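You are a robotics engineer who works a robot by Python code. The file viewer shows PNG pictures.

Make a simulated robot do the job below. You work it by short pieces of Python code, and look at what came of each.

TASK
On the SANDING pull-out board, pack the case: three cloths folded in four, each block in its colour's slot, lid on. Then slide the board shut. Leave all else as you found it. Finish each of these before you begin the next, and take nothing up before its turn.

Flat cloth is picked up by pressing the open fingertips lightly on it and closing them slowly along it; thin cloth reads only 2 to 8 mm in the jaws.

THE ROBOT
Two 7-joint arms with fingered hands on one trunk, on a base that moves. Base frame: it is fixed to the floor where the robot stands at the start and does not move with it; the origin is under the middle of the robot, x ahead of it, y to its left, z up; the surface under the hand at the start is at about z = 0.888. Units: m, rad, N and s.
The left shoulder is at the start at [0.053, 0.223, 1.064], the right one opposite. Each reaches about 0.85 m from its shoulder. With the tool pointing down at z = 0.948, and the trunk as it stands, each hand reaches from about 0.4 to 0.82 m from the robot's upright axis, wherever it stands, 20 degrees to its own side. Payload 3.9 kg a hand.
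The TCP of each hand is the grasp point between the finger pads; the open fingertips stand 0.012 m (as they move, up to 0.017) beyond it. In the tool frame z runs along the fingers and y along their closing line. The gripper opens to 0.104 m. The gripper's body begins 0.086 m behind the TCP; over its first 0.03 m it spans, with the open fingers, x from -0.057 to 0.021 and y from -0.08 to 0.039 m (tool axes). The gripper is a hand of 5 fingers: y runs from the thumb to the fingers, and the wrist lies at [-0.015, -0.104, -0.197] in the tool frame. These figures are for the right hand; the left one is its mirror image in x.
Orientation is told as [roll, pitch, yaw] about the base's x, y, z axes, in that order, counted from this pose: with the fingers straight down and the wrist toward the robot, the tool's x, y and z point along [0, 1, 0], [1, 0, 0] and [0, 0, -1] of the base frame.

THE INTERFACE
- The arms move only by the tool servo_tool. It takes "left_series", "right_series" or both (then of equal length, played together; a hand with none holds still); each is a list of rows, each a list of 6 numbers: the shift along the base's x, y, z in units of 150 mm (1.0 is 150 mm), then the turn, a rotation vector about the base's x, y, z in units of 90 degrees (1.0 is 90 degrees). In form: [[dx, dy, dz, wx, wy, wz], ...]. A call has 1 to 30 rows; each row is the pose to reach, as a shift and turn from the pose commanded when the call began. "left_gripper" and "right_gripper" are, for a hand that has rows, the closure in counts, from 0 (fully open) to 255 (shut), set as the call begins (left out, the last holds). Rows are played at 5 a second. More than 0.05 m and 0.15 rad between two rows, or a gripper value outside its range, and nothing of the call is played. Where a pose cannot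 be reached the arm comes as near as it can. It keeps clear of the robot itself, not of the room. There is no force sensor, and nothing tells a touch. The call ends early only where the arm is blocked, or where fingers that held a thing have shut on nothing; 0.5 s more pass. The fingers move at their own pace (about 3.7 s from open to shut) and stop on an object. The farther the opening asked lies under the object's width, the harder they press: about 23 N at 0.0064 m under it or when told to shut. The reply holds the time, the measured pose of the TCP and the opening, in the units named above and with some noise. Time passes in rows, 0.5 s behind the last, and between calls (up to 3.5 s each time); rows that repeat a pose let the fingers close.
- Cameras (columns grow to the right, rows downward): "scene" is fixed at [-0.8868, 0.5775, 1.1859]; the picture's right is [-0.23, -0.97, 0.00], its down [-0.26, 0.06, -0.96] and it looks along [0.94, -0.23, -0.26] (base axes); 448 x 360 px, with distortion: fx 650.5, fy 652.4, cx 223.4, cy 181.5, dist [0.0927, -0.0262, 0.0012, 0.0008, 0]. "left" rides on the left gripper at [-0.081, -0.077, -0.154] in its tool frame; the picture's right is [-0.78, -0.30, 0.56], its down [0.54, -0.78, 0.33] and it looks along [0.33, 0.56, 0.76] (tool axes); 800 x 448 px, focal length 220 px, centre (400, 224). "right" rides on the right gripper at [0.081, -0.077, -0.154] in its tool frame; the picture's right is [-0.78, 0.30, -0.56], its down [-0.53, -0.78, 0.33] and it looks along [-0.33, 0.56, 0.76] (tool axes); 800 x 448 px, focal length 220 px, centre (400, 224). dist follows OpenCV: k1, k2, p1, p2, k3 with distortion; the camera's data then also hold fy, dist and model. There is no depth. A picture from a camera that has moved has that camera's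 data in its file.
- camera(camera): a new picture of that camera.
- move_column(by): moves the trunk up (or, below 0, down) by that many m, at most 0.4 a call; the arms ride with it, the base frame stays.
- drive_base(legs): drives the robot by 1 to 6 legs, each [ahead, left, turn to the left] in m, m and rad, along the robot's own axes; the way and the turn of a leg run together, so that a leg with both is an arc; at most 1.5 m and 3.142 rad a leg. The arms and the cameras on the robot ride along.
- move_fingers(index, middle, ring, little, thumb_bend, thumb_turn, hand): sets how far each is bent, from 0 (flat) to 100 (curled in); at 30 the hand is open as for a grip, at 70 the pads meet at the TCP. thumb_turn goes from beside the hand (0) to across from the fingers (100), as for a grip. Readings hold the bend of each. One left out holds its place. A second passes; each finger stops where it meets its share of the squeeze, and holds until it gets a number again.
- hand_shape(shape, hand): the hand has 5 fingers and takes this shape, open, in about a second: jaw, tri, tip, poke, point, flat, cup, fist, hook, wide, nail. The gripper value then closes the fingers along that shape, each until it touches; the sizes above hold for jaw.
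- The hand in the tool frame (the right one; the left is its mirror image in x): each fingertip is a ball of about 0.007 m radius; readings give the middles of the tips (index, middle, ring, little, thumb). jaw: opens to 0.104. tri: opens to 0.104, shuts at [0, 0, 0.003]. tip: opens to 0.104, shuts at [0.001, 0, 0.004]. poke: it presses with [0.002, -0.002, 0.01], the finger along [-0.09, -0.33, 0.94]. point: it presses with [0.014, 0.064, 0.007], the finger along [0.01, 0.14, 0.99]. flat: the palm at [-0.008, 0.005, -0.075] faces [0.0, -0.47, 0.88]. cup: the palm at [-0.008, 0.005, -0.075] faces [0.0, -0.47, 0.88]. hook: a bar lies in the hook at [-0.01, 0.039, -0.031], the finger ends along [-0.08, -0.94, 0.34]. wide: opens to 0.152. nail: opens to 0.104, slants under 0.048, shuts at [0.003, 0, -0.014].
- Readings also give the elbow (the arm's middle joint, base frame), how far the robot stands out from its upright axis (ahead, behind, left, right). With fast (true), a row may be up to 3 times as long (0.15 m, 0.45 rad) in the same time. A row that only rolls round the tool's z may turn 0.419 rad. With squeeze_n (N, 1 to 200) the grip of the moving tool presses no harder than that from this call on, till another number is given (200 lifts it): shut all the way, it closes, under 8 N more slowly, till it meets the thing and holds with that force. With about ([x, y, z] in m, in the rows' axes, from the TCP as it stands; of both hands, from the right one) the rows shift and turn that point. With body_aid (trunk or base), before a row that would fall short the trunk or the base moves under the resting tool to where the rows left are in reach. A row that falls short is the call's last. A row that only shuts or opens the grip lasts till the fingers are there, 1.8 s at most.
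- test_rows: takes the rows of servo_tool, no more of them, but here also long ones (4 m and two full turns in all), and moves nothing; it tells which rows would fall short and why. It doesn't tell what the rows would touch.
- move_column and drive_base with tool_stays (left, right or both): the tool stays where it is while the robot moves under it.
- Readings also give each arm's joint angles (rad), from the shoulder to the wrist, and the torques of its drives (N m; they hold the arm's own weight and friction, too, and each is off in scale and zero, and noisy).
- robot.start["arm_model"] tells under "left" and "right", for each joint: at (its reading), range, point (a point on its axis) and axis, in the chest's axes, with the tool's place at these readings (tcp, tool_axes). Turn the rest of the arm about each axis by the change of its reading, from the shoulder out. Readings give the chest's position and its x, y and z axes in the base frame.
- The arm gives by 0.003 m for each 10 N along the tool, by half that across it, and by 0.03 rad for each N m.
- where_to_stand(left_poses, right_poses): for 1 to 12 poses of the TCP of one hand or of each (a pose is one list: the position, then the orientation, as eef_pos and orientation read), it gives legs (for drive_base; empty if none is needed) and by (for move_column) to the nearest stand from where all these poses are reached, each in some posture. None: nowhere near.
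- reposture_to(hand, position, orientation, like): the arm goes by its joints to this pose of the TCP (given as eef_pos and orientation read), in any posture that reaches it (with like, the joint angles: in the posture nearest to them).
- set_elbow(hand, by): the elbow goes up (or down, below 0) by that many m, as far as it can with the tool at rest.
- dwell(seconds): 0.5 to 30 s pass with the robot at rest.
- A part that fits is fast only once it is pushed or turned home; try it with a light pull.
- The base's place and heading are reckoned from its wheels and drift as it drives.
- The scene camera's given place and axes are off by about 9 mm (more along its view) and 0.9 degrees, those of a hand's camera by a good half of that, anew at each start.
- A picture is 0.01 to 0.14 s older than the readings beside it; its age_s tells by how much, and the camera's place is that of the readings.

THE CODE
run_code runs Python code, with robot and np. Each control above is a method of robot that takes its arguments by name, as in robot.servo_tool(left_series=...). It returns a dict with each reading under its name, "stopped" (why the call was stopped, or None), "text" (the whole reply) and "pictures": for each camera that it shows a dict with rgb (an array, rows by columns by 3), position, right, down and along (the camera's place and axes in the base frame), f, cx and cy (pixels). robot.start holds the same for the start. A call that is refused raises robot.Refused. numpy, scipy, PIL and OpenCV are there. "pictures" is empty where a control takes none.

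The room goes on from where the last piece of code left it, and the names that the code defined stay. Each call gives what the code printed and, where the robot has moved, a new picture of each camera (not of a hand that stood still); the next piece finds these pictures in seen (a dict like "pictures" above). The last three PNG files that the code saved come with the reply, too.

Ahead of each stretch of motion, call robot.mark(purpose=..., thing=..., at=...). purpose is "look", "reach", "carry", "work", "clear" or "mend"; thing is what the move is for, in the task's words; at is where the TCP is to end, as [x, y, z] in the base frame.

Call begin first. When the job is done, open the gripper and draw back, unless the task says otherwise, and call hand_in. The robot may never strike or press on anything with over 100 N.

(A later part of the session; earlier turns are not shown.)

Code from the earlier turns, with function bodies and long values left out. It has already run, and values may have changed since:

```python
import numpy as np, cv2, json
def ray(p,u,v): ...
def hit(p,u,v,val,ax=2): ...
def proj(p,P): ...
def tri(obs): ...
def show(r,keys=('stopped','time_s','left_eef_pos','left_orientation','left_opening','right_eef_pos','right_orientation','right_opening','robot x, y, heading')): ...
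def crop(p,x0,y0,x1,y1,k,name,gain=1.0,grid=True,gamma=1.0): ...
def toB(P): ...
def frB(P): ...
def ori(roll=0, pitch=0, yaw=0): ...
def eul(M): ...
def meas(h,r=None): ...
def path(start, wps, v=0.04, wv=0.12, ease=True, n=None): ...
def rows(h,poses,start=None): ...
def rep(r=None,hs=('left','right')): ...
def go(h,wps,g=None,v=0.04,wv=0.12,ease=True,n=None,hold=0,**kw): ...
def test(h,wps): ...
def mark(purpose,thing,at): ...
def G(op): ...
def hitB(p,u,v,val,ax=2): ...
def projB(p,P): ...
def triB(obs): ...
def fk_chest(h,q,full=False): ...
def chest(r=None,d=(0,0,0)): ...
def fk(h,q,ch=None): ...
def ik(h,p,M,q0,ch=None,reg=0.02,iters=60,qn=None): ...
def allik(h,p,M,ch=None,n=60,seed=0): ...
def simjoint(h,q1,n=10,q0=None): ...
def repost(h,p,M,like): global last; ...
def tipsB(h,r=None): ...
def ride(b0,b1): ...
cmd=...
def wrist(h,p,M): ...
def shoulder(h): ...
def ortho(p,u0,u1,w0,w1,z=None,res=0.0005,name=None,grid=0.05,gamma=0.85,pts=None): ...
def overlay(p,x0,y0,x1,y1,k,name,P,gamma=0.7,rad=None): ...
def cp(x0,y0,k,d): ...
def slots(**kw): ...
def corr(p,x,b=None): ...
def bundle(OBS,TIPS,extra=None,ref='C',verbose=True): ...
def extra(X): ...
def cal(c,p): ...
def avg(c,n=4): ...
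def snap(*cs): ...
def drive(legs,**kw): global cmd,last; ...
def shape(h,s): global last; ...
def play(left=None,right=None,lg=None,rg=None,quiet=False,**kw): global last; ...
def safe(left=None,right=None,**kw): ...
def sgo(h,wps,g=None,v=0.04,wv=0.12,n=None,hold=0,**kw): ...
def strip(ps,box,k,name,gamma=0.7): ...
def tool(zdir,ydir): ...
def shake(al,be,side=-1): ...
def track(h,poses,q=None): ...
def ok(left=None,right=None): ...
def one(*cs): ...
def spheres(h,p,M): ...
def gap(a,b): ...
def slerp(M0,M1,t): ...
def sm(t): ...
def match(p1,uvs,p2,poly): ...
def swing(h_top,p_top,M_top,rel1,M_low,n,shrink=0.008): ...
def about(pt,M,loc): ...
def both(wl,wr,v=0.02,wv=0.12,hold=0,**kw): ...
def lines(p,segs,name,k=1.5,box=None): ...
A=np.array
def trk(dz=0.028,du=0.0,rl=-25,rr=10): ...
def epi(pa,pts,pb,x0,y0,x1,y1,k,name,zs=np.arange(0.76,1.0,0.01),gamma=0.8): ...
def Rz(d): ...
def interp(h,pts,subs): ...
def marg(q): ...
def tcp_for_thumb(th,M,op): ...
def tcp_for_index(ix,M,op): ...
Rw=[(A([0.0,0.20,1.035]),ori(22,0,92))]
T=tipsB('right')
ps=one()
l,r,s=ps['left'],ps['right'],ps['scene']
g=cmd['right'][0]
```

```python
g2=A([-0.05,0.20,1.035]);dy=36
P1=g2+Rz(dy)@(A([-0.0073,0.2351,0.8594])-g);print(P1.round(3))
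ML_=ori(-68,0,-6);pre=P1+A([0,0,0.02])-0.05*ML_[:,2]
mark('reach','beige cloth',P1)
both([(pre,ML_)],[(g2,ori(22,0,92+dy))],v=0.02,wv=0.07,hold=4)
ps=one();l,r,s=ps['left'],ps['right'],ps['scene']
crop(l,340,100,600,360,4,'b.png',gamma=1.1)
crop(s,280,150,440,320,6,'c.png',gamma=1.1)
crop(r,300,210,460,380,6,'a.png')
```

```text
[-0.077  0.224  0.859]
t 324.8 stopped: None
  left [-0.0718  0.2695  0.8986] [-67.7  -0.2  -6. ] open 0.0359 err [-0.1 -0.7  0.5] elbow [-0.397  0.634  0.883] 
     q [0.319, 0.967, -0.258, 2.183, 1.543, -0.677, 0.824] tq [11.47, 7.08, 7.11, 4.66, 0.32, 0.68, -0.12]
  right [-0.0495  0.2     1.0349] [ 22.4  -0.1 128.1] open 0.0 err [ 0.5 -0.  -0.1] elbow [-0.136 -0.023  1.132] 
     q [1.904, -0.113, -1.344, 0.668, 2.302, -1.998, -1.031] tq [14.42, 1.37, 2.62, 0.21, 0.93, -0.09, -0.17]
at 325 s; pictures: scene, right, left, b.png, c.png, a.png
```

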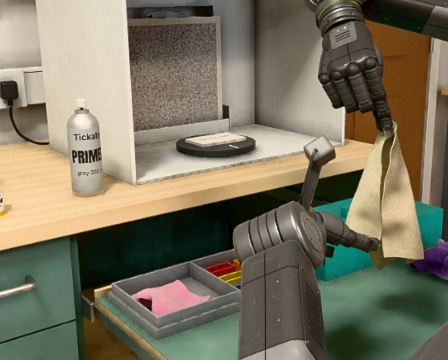

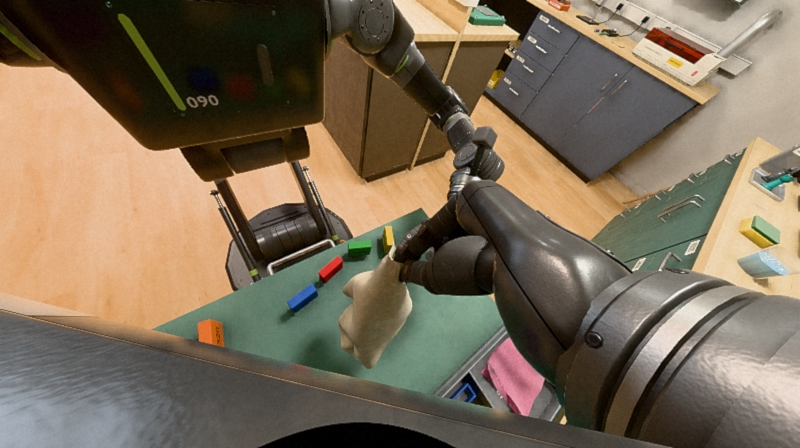

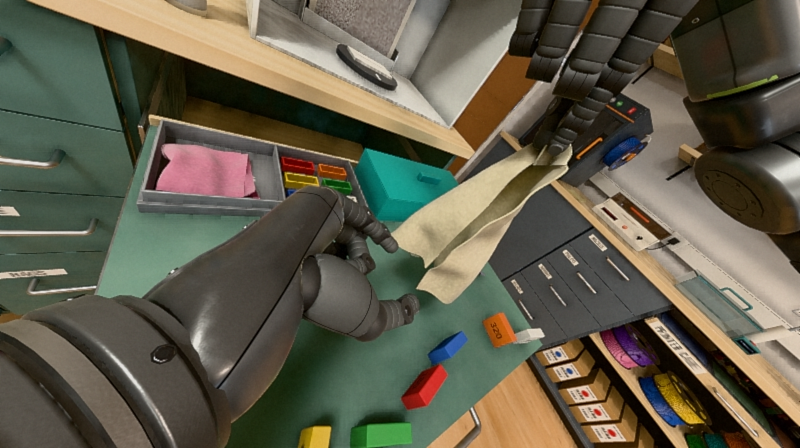

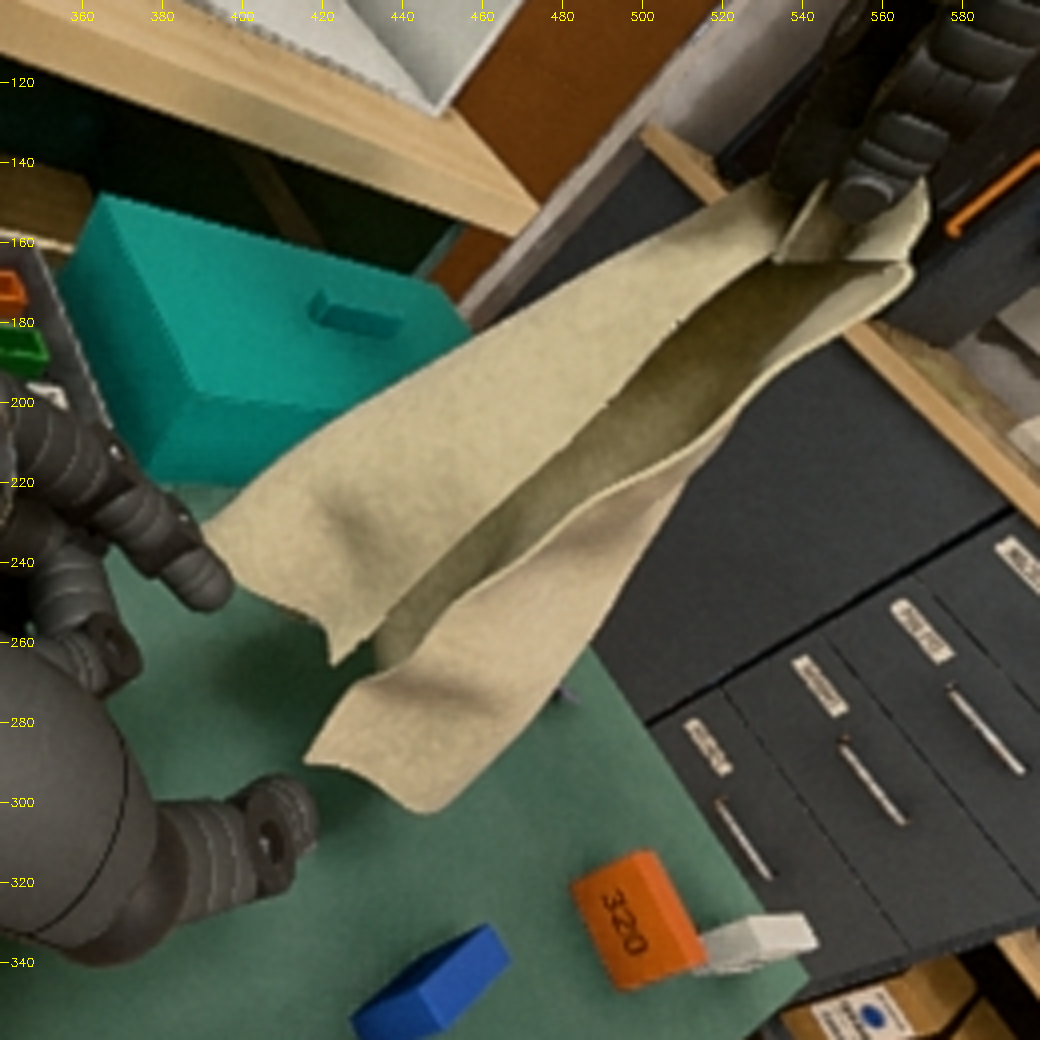

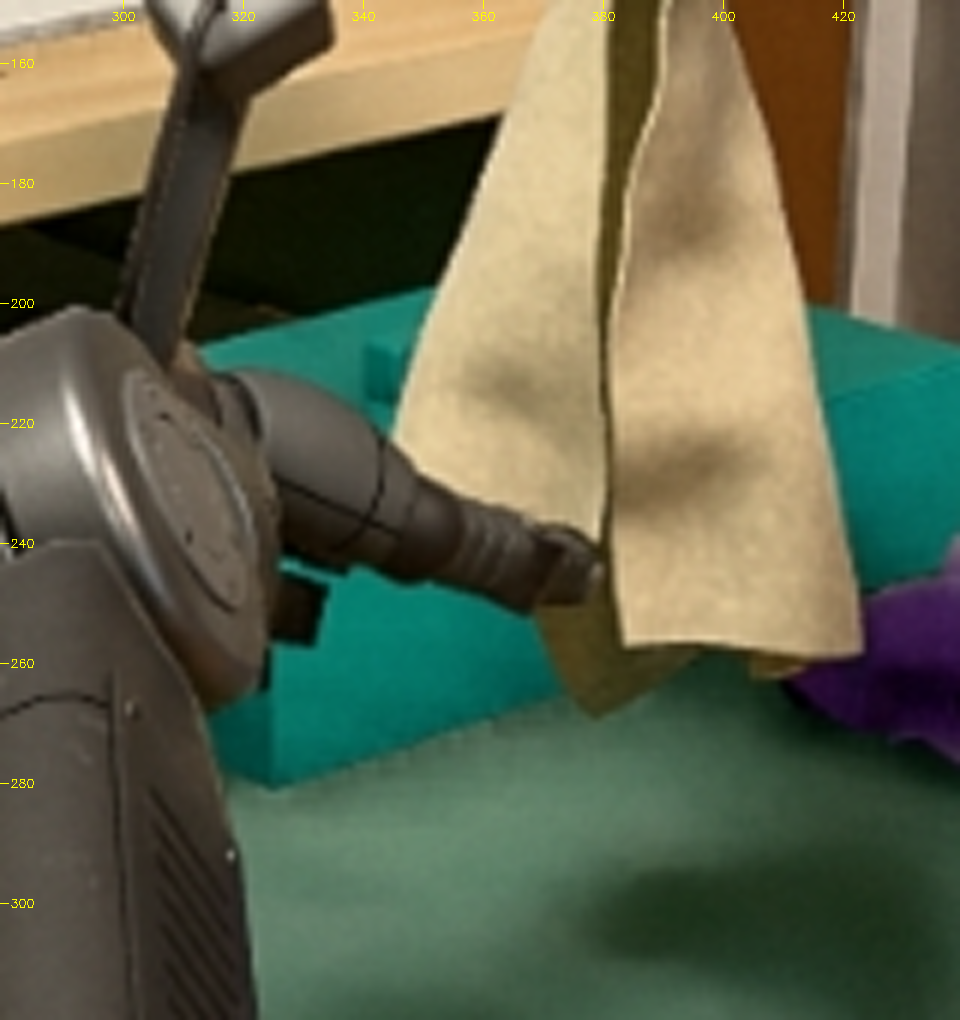

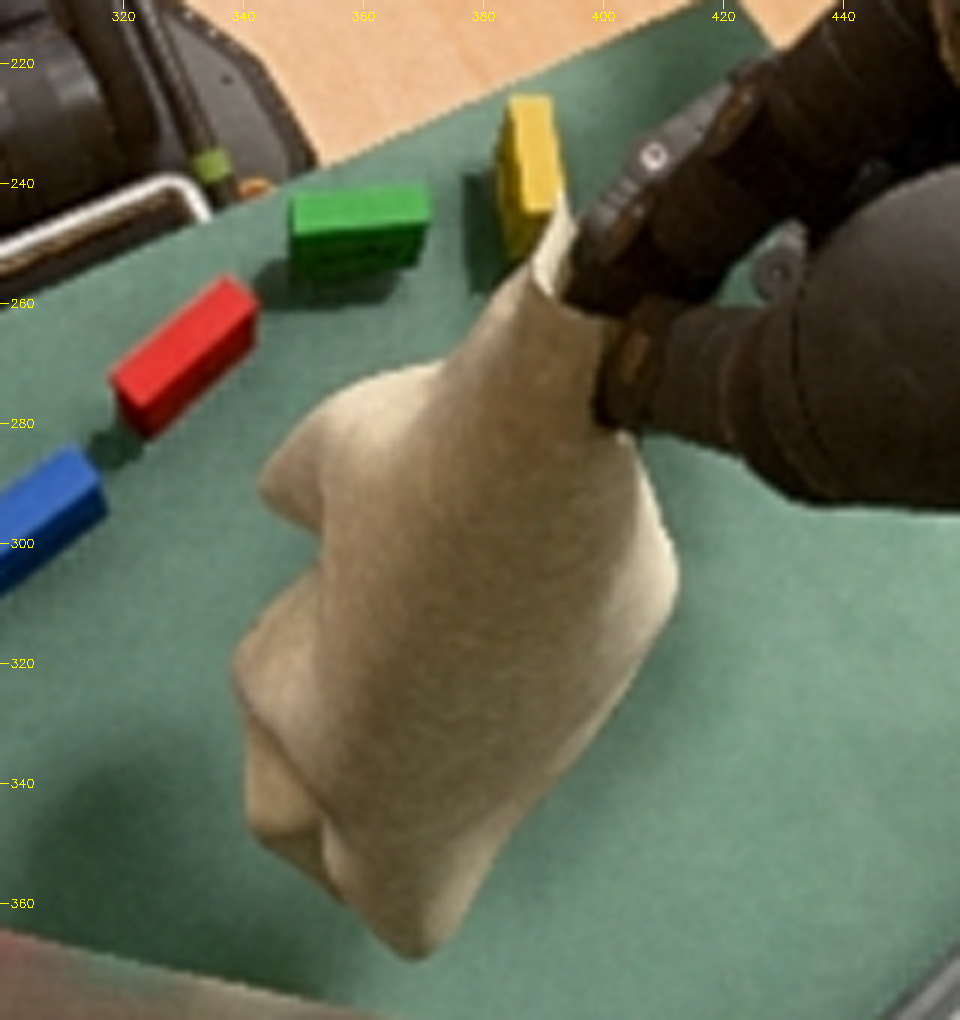

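```python
ps=one();l,r,s=ps['left'],ps['right'],ps['scene']
crop(l,380,210,500,330,8,'b.png',gamma=1.1)
crop(s,350,200,440,290,10,'c.png',gamma=1.1)
```

```text
at 326 s; pictures: b.png, c.png
```

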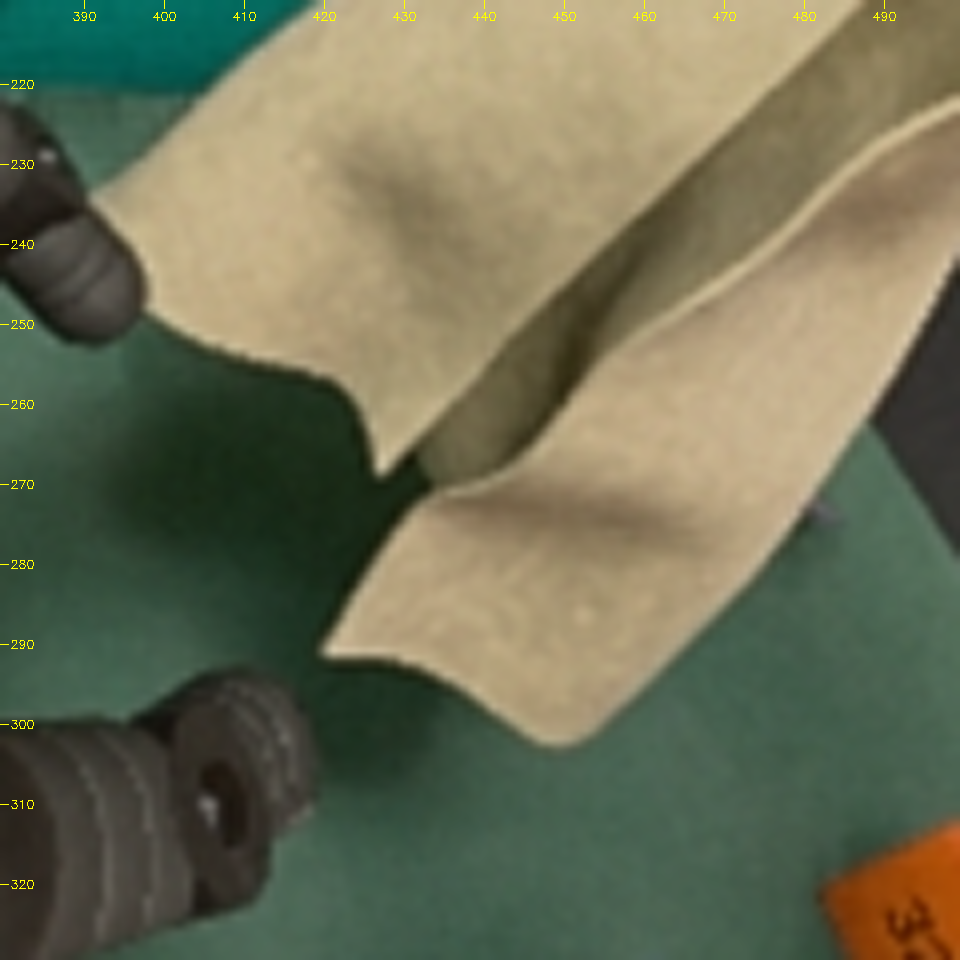

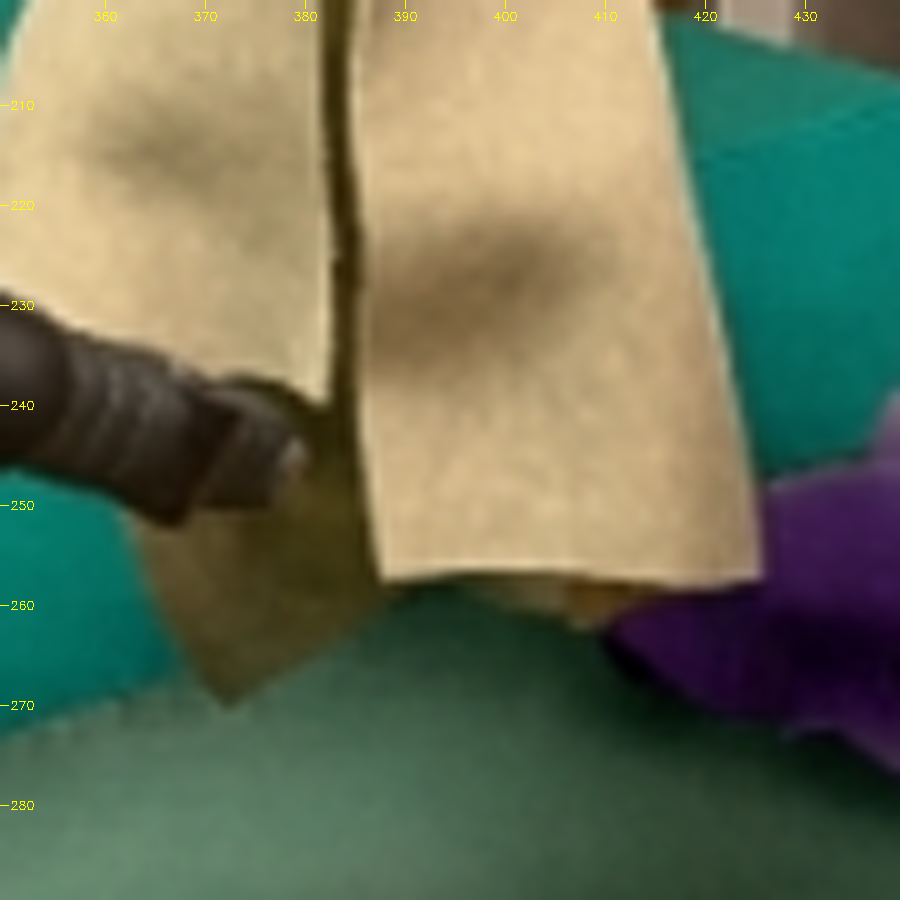

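```python
g=cmd['right'][0];Q={}
for k,ob in {'P1':[(l,419.5,291),(s,387.8,257.5)],'P2':[(l,426.8,269),(s,382,239.7)],'bot':[(l,450,302.5),(s,425.5,257)],'e1':[(l,434,271),(s,385.5,240)],'e2':[(l,455,254),(s,385.5,221)],'b1':[(l,432,293),(s,400,256.3)]}.items():
    Q[k],e=triB(ob);print(k,Q[k].round(4),e,np.linalg.norm(Q[k]-g).round(3))
```

```text
P1 [-0.0802  0.2192  0.8605] [2.1 1.7] 0.178
P2 [-0.0651  0.2144  0.8795] [2.2 1.8] 0.157
bot [-0.0997  0.1716  0.8536] [4.4 3.9] 0.19
e1 [-0.0682  0.2087  0.8799] [0.2 0.2] 0.156
e2 [-0.065   0.2036  0.9068] [2.8 2.1] 0.129
b1 [-0.085   0.2015  0.8591] [2.3 1.9] 0.179
at 326 s; pictures: none, as the robot has not moved
```

```python
ML_=ori(-79,0,-10);tg=A([-0.079,0.203,0.8705])
sgo('left',[(tg-0.04*ML_[:,2],ML_),(tg,ML_)],g=G(0.026),v=0.012,wv=0.08,hold=1)
ps=one();l,r,s=ps['left'],ps['right'],ps['scene']
T=tipsB('left')[[0,4]]
overlay(l,350,200,480,330,8,'b.png',T,rad=0.007,gamma=1.0)
overlay(s,350,200,440,290,10,'c.png',T,rad=0.007,gamma=1.0)
```

```text
t 327.8 stopped: None
  left [-0.0791  0.2021  0.8704] [-78.8   0.  -10. ] open 0.0248 err [-0.1 -0.9 -0.1] elbow [-0.391  0.582  0.825] 
     q [0.311, 0.735, -0.396, 2.098, 1.581, -0.613, 0.674] tq [12.96, 4.17, 5.96, 6.21, 0.37, 0.56, -0.04]
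at 328 s; pictures: scene, left, b.png, c.png
```

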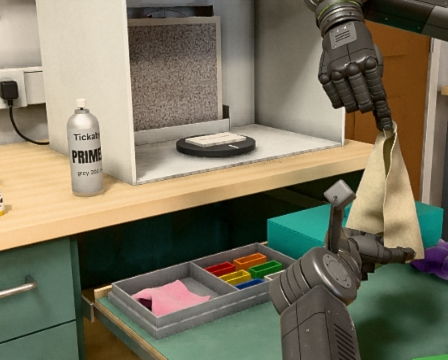

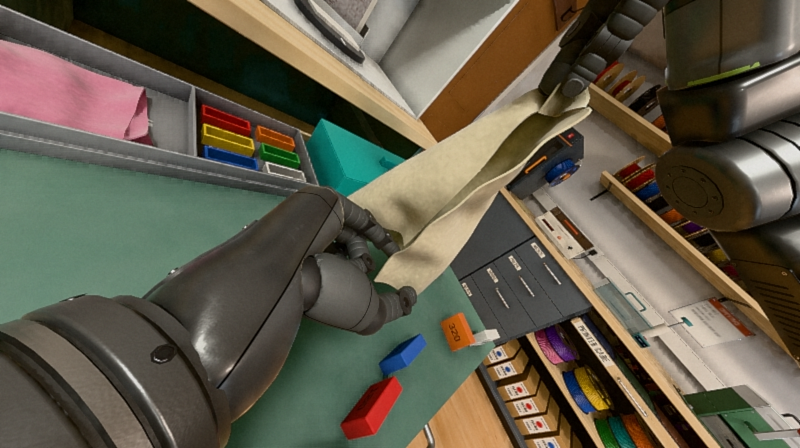

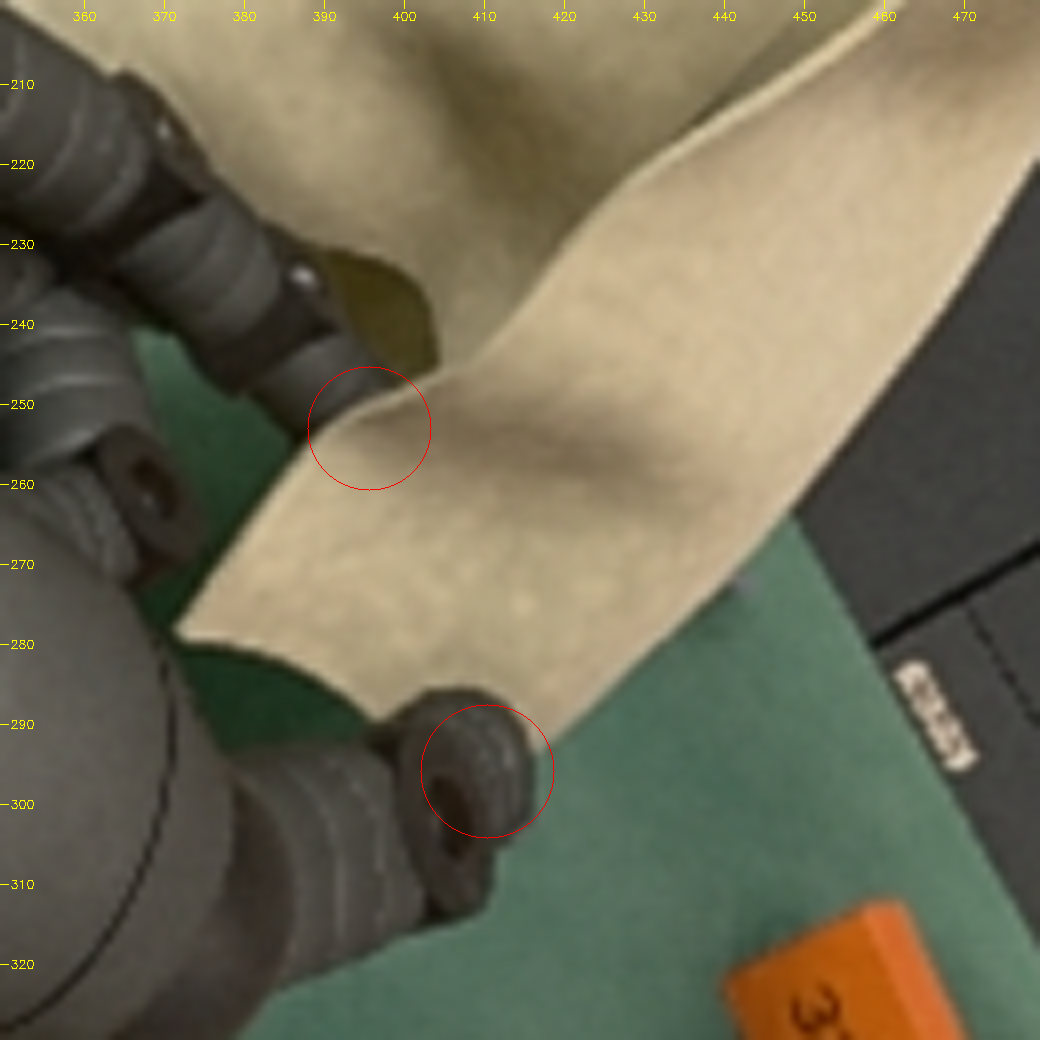

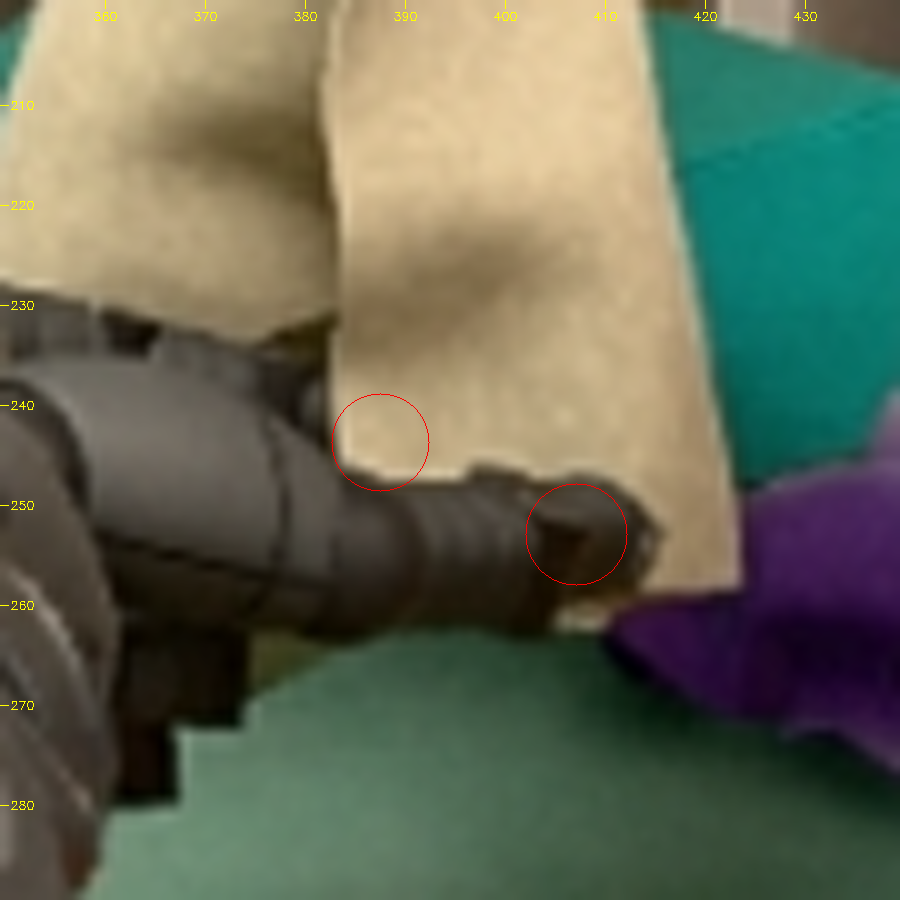

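```python
tg=A([-0.078,0.206,0.8715])
go('left',[(tg,ML_)],n=1,hold=6,g=255,squeeze_n=12,quiet=True)
T=tipsB('left');print(np.linalg.norm(T[0]-T[4]),np.linalg.norm(cmd['left'][0]-cmd['right'][0]))
ps=one();l,r,s=ps['left'],ps['right'],ps['scene']
overlay(l,350,200,480,330,8,'b.png',T[[0,4]],rad=0.007,gamma=1.0)
crop(l,500,60,620,160,9,'a.png')
MLh=ori(-12,0,-25);MRh=ori(18,0,28)
d=swing('right',[-0.04,0.30,1.0],MRh,[0,0.163,0.0],MLh,20)
print(min(gap(a,b) for a,b in zip(d['left'],d['right'])),ok(**d))
```

```text
0.012116517651536669 0.16598870443497038
0.10714480569403512 OK
at 331 s; pictures: scene, left, b.png, a.png
```

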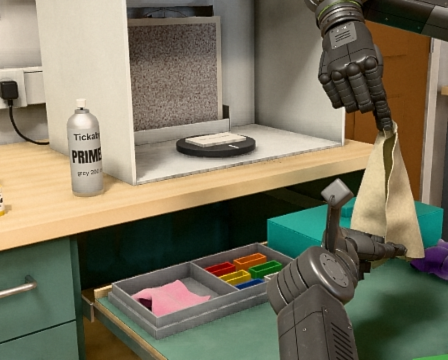

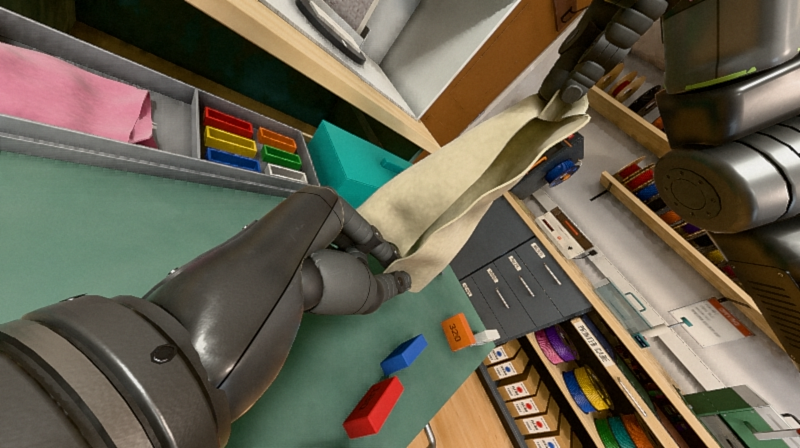

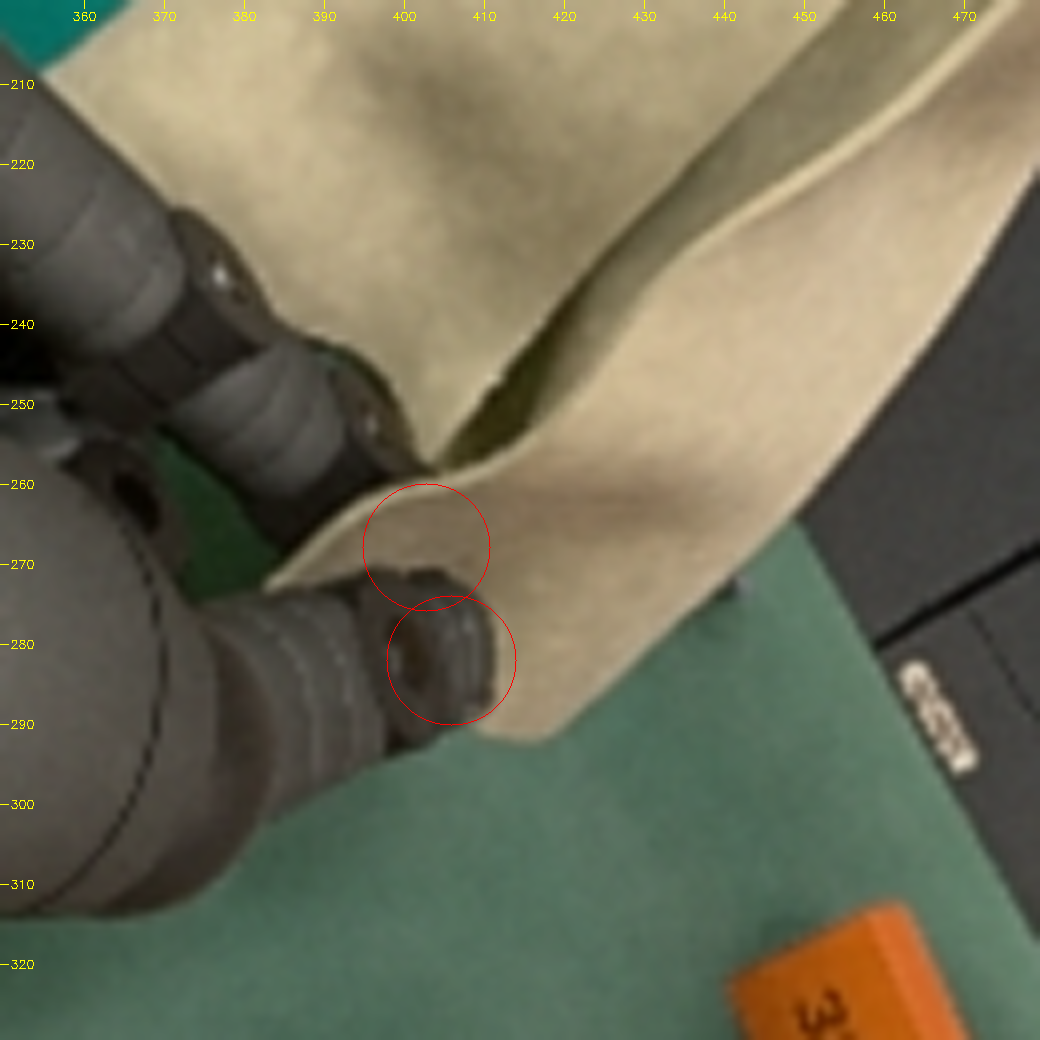

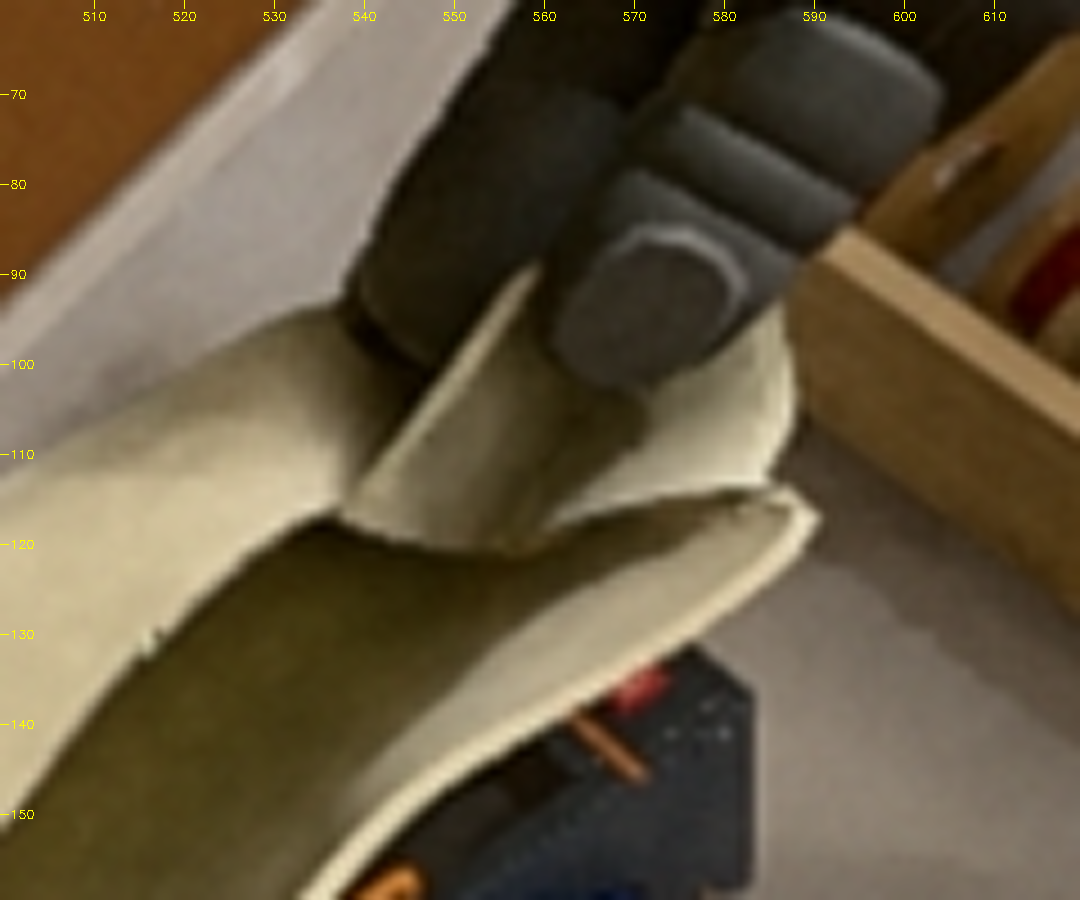

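```python
mark('work','beige cloth',[-0.04,0.30,1.0])
e1=path(d['left'][-1],[(A([-0.08,0.468,0.945]),MLh)],0.025,0.1,n=4);e2=path(d['right'][-1],[(A([-0.08,0.305,0.945]),MRh)],0.025,0.1,n=4)
safe(left=d['left']+e1+[e1[-1]]*2,right=d['right']+e2)
ps=one();l,r,s=ps['left'],ps['right'],ps['scene']
crop(l,330,70,600,340,4,'b.png')
crop(r,200,70,470,340,4,'c.png')
```

```text
t 336.2 stopped: None
  left [-0.0806  0.4673  0.9449] [-11.8  -0.1 -25.1] open 0.0 err [-0.6 -0.7 -0.1] elbow [-0.407  0.691  1.034] 
     q [0.689, 1.429, -0.222, 2.058, 1.714, -1.246, 0.183] tq [10.97, 8.98, 8.59, 0.01, 0.18, 0.56, -0.04]
  right [-0.08    0.3049  0.9444] [18.1  0.2 28.2] open 0.0 err [ 0.  -0.1 -0.6] elbow [-0.179 -0.088  1.249] 
     q [2.332, 0.082, -1.993, 1.829, 1.456, -0.621, 1.552] tq [11.15, 2.93, 3.38, -3.26, -0.53, 0.33, -0.06]
at 336 s; pictures: scene, right, left, b.png, c.png
```

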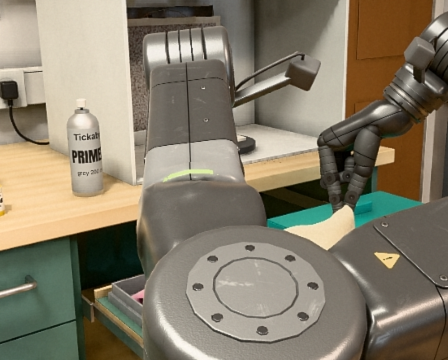

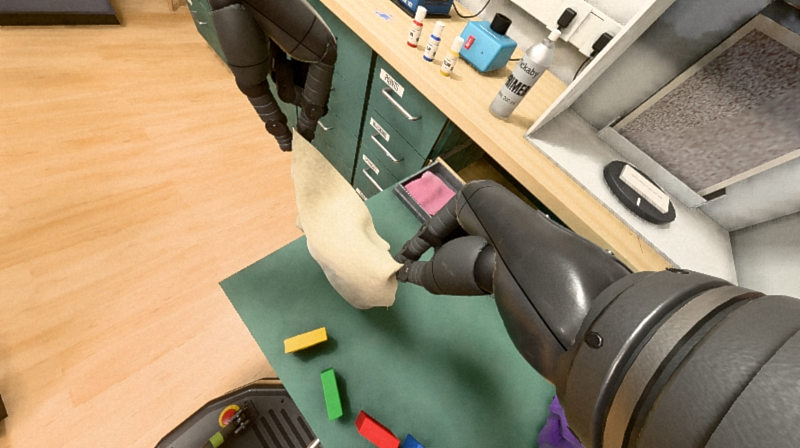

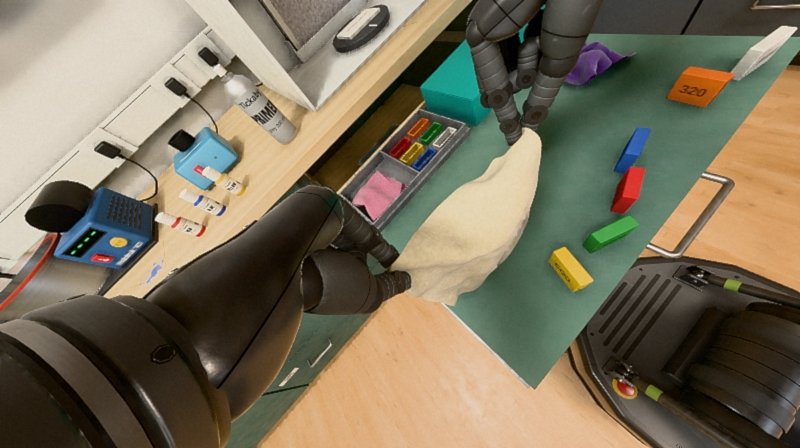

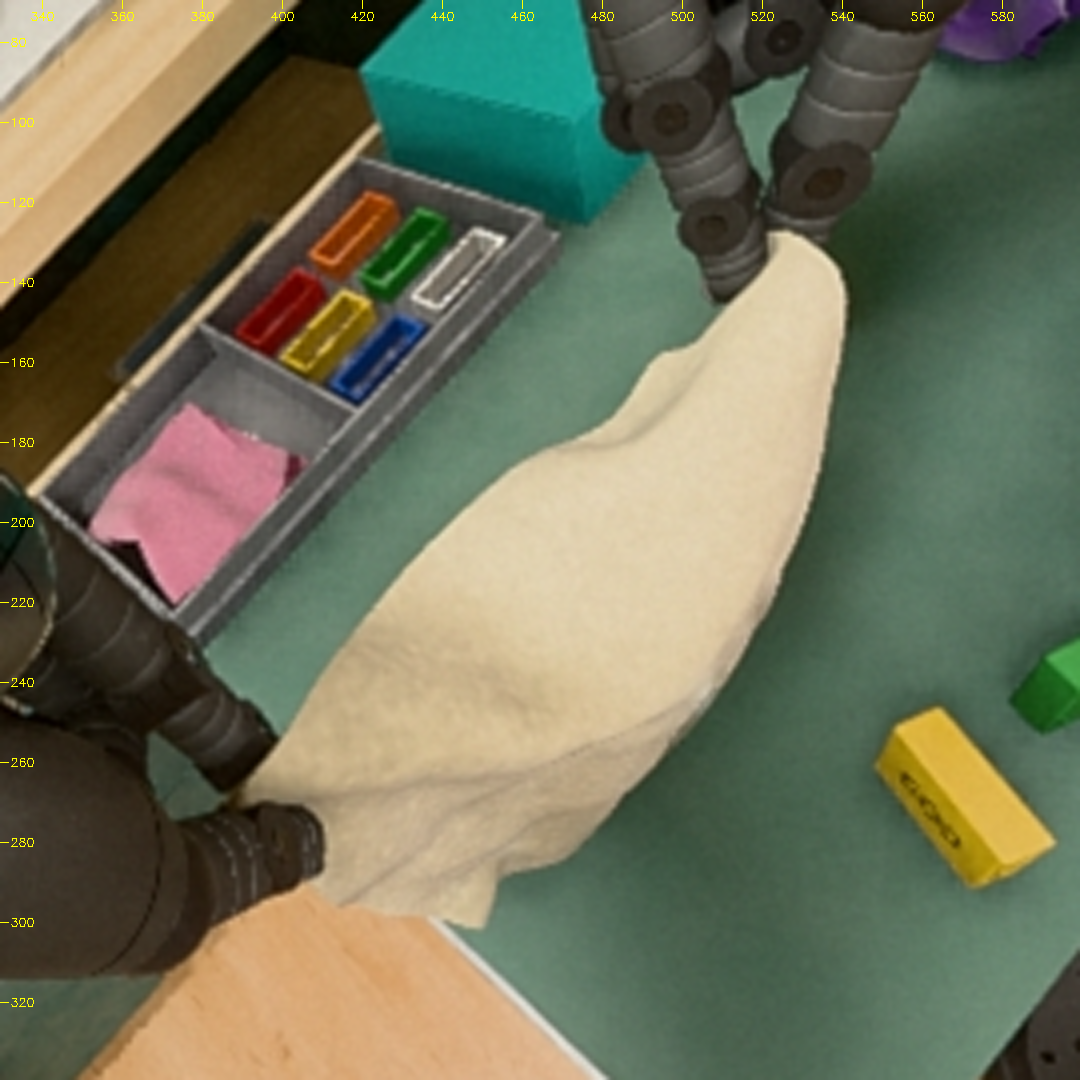

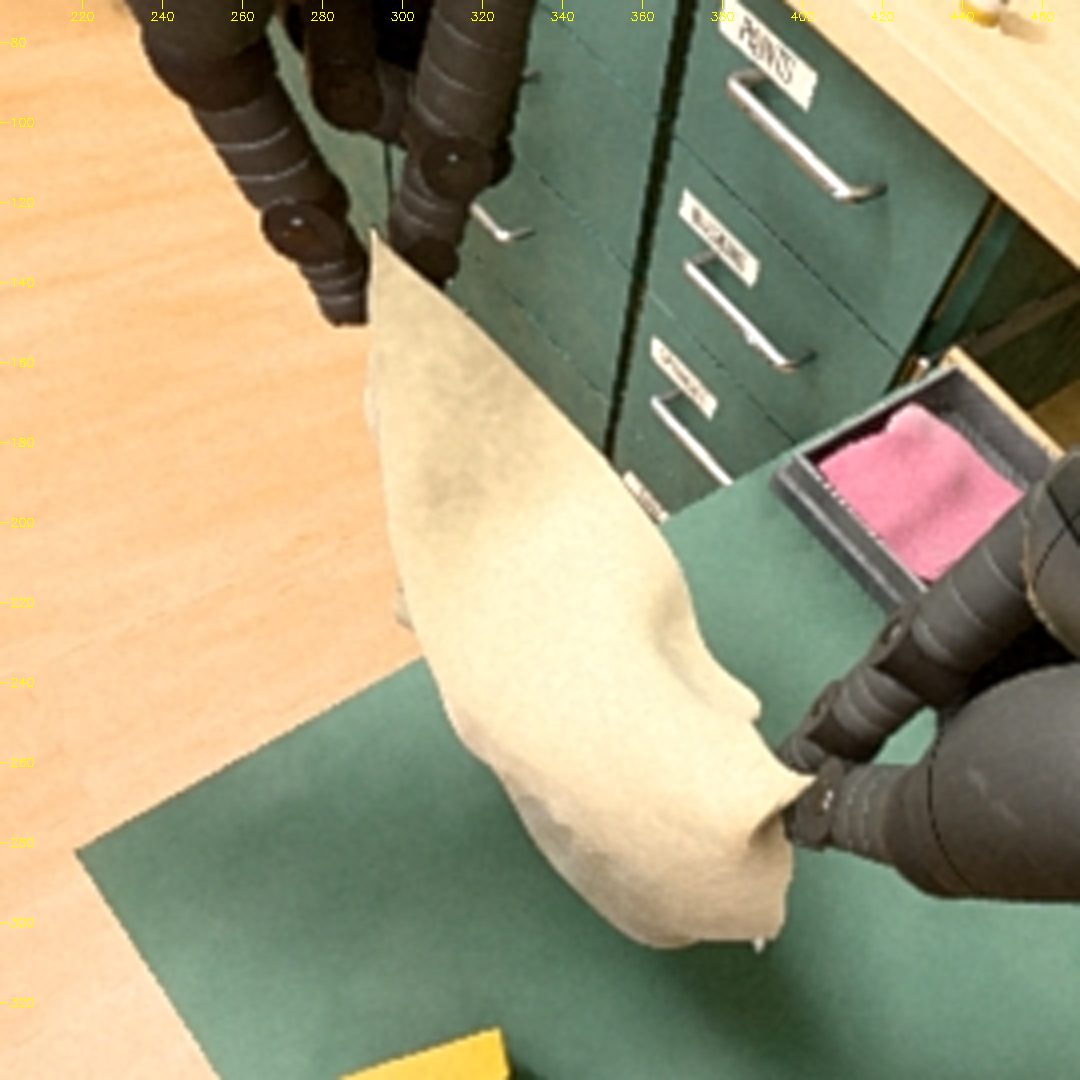

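```python
ps=one();l,r,s=ps['left'],ps['right'],ps['scene']
crop(l,370,110,560,320,5,'b.png',gamma=1.6)
crop(r,270,110,430,320,5,'c.png',gamma=2.0)
```

```text
at 338 s; pictures: b.png, c.png
```

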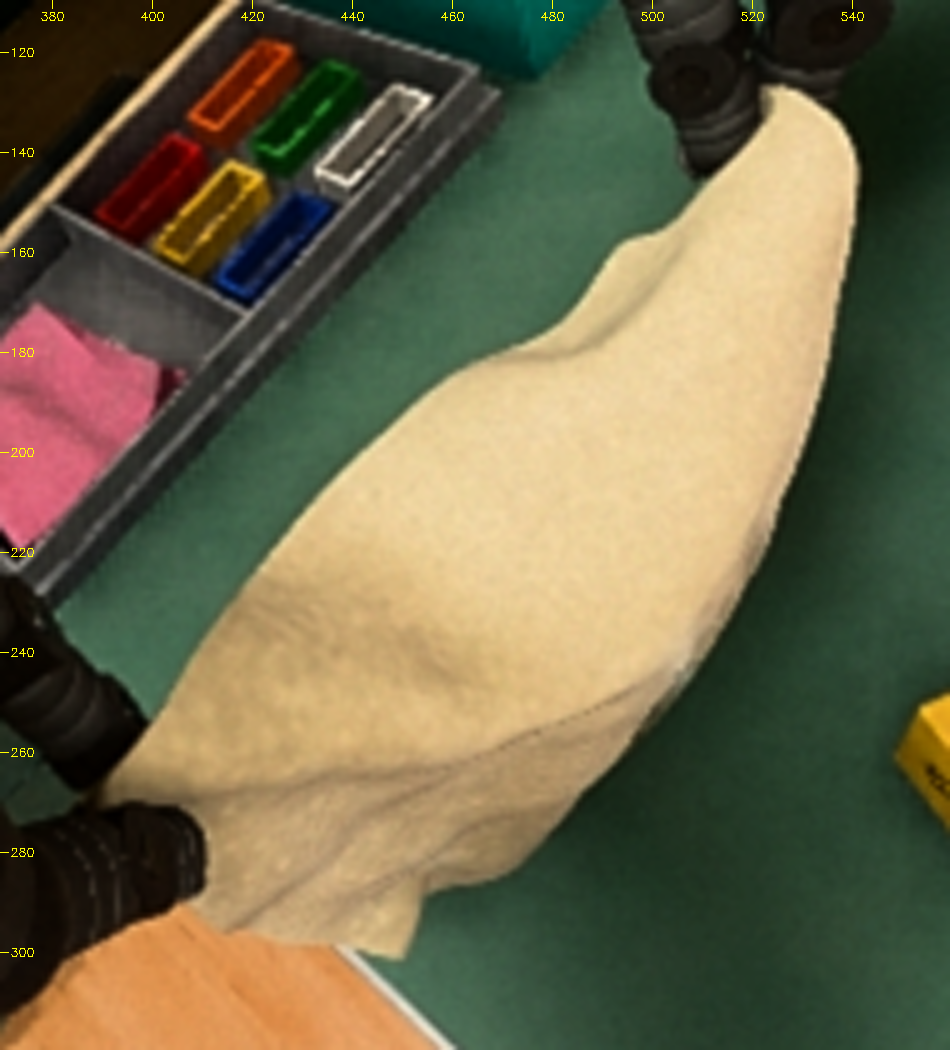

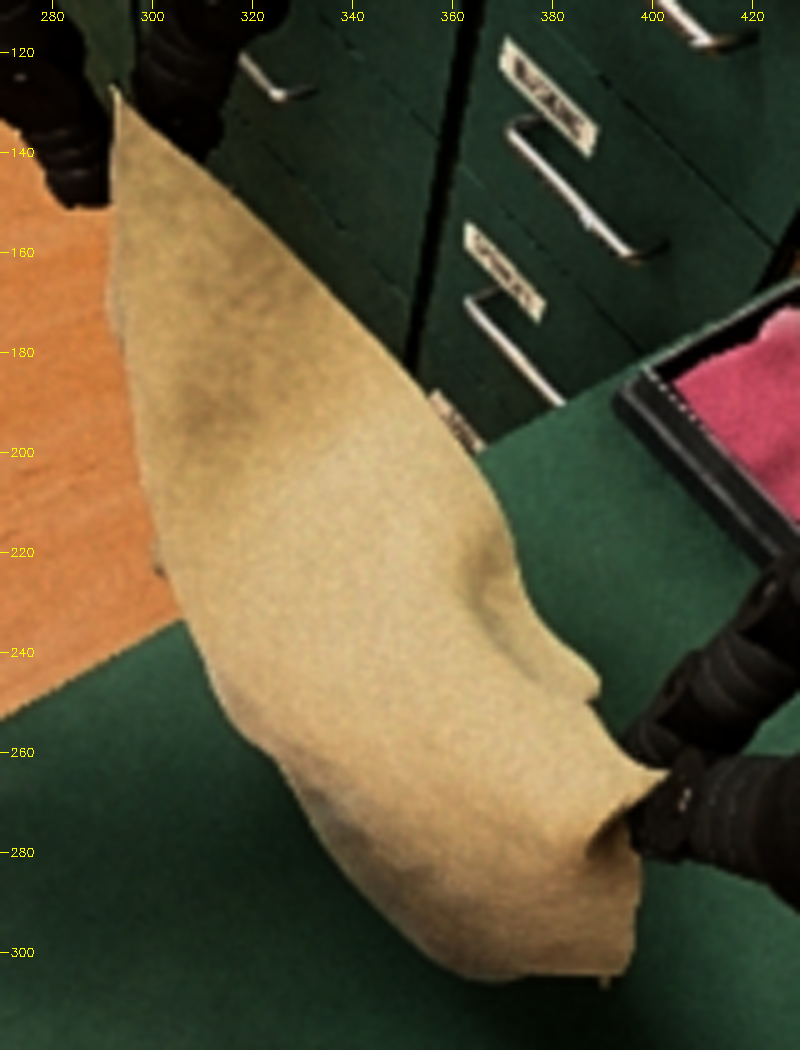

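```python
for k,ob in {'BL':[(l,450,301),(r,301.5,224)],'t1':[(l,462,184),(r,368,208)],'t2':[(l,481,175),(r,374,230)],'t3':[(l,495,158),(r,389,248)],'bulge':[(l,508,242),(r,318,256)],'P1':[(l,386,270),(r,292.5,127)]}.items():
    X,e=triB(ob);print(k,X.round(4),e,np.linalg.norm(X-cmd['left'][0]).round(3),np.linalg.norm(X-cmd['right'][0]).round(3))
for z in (0.77,0.79,0.81): print(z,hitB(r,390.5,307,z,2).round(3),np.linalg.norm(hitB(r,390.5,307,z,2)-cmd['right'][0]).round(3))
```

```text
BL [-0.0909  0.4595  0.7938] [0.2 0.2] 0.152 0.216
t1 [-0.0648  0.3688  0.937 ] [0.7 0.6] 0.101 0.066
t2 [-0.071   0.3487  0.9299] [0.5 0.5] 0.121 0.047
t3 [-0.0701  0.3257  0.9284] [1.2 1.2] 0.144 0.028
bulge [-0.1172  0.374   0.8784] [0.6 0.5] 0.121 0.103
P1 [-0.0787  0.4714  0.9586] [0.4 0.3] 0.014 0.167
0.77 [-0.058  0.276  0.77 ] 0.179
0.79 [-0.065  0.277  0.79 ] 0.158
0.81 [-0.071  0.278  0.81 ] 0.138
at 338 s; pictures: none, as the robot has not moved
```

```python
wL,wR=0.503,0.335
Lt=[(-0.088,0.925),(-0.086,0.904),(-0.072,0.890),(-0.035,0.871),(0.005,0.842),(0.042,0.811)]
Rt=[(-0.090,0.906),(-0.088,0.885),(-0.074,0.871),(-0.038,0.852),(0.000,0.824),(0.035,0.793)]
sub=[4,2,2,3,3,4]
L=interp('left',[(A([u,wL,z]),MLh) for u,z in Lt],sub);R=interp('right',[(A([u,wR,z]),MRh) for u,z in Rt],sub)
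print([np.linalg.norm(a[0]-b[0]).round(3) for a,b in zip(L,R)][::3])
mark('work','beige cloth',R[-1][0])
safe(left=L,right=R)
ps=one();l,r,s=ps['left'],ps['right'],ps['scene']
crop(l,350,70,660,420,3,'b.png',gamma=1.3)
crop(r,110,70,460,420,3,'c.png',gamma=1.5)
ortho(r,-0.2,0.12,0.25,0.56,z=0.734,name='a.png',grid=0.05)
```

```text
[np.float64(0.164), np.float64(0.169), np.float64(0.169), np.float64(0.169), np.float64(0.169), np.float64(0.169)]
t 341.8 stopped: None
  left [0.0423 0.502  0.8114] [-11.9  -0.1 -25.1] open 0.0 err [ 0.3 -1.   0.4] elbow [-0.323  0.643  0.94 ] 
     q [0.829, 1.03, -0.482, 1.543, 1.447, -1.208, -0.162] tq [17.49, 7.84, 8.26, 4.12, 0.26, 0.54, -0.04]
  right [0.0354 0.3353 0.7924] [18.1  0.2 28.2] open 0.0 err [ 0.4  0.3 -0.6] elbow [-0.125 -0.053  1.07 ] 
     q [1.752, -0.026, -1.916, 1.285, 1.267, -0.625, 1.168] tq [13.44, 0.54, 4.05, -0.83, -0.36, 0.68, -0.09]
at 342 s; pictures: scene, right, left, b.png, c.png, a.png
```

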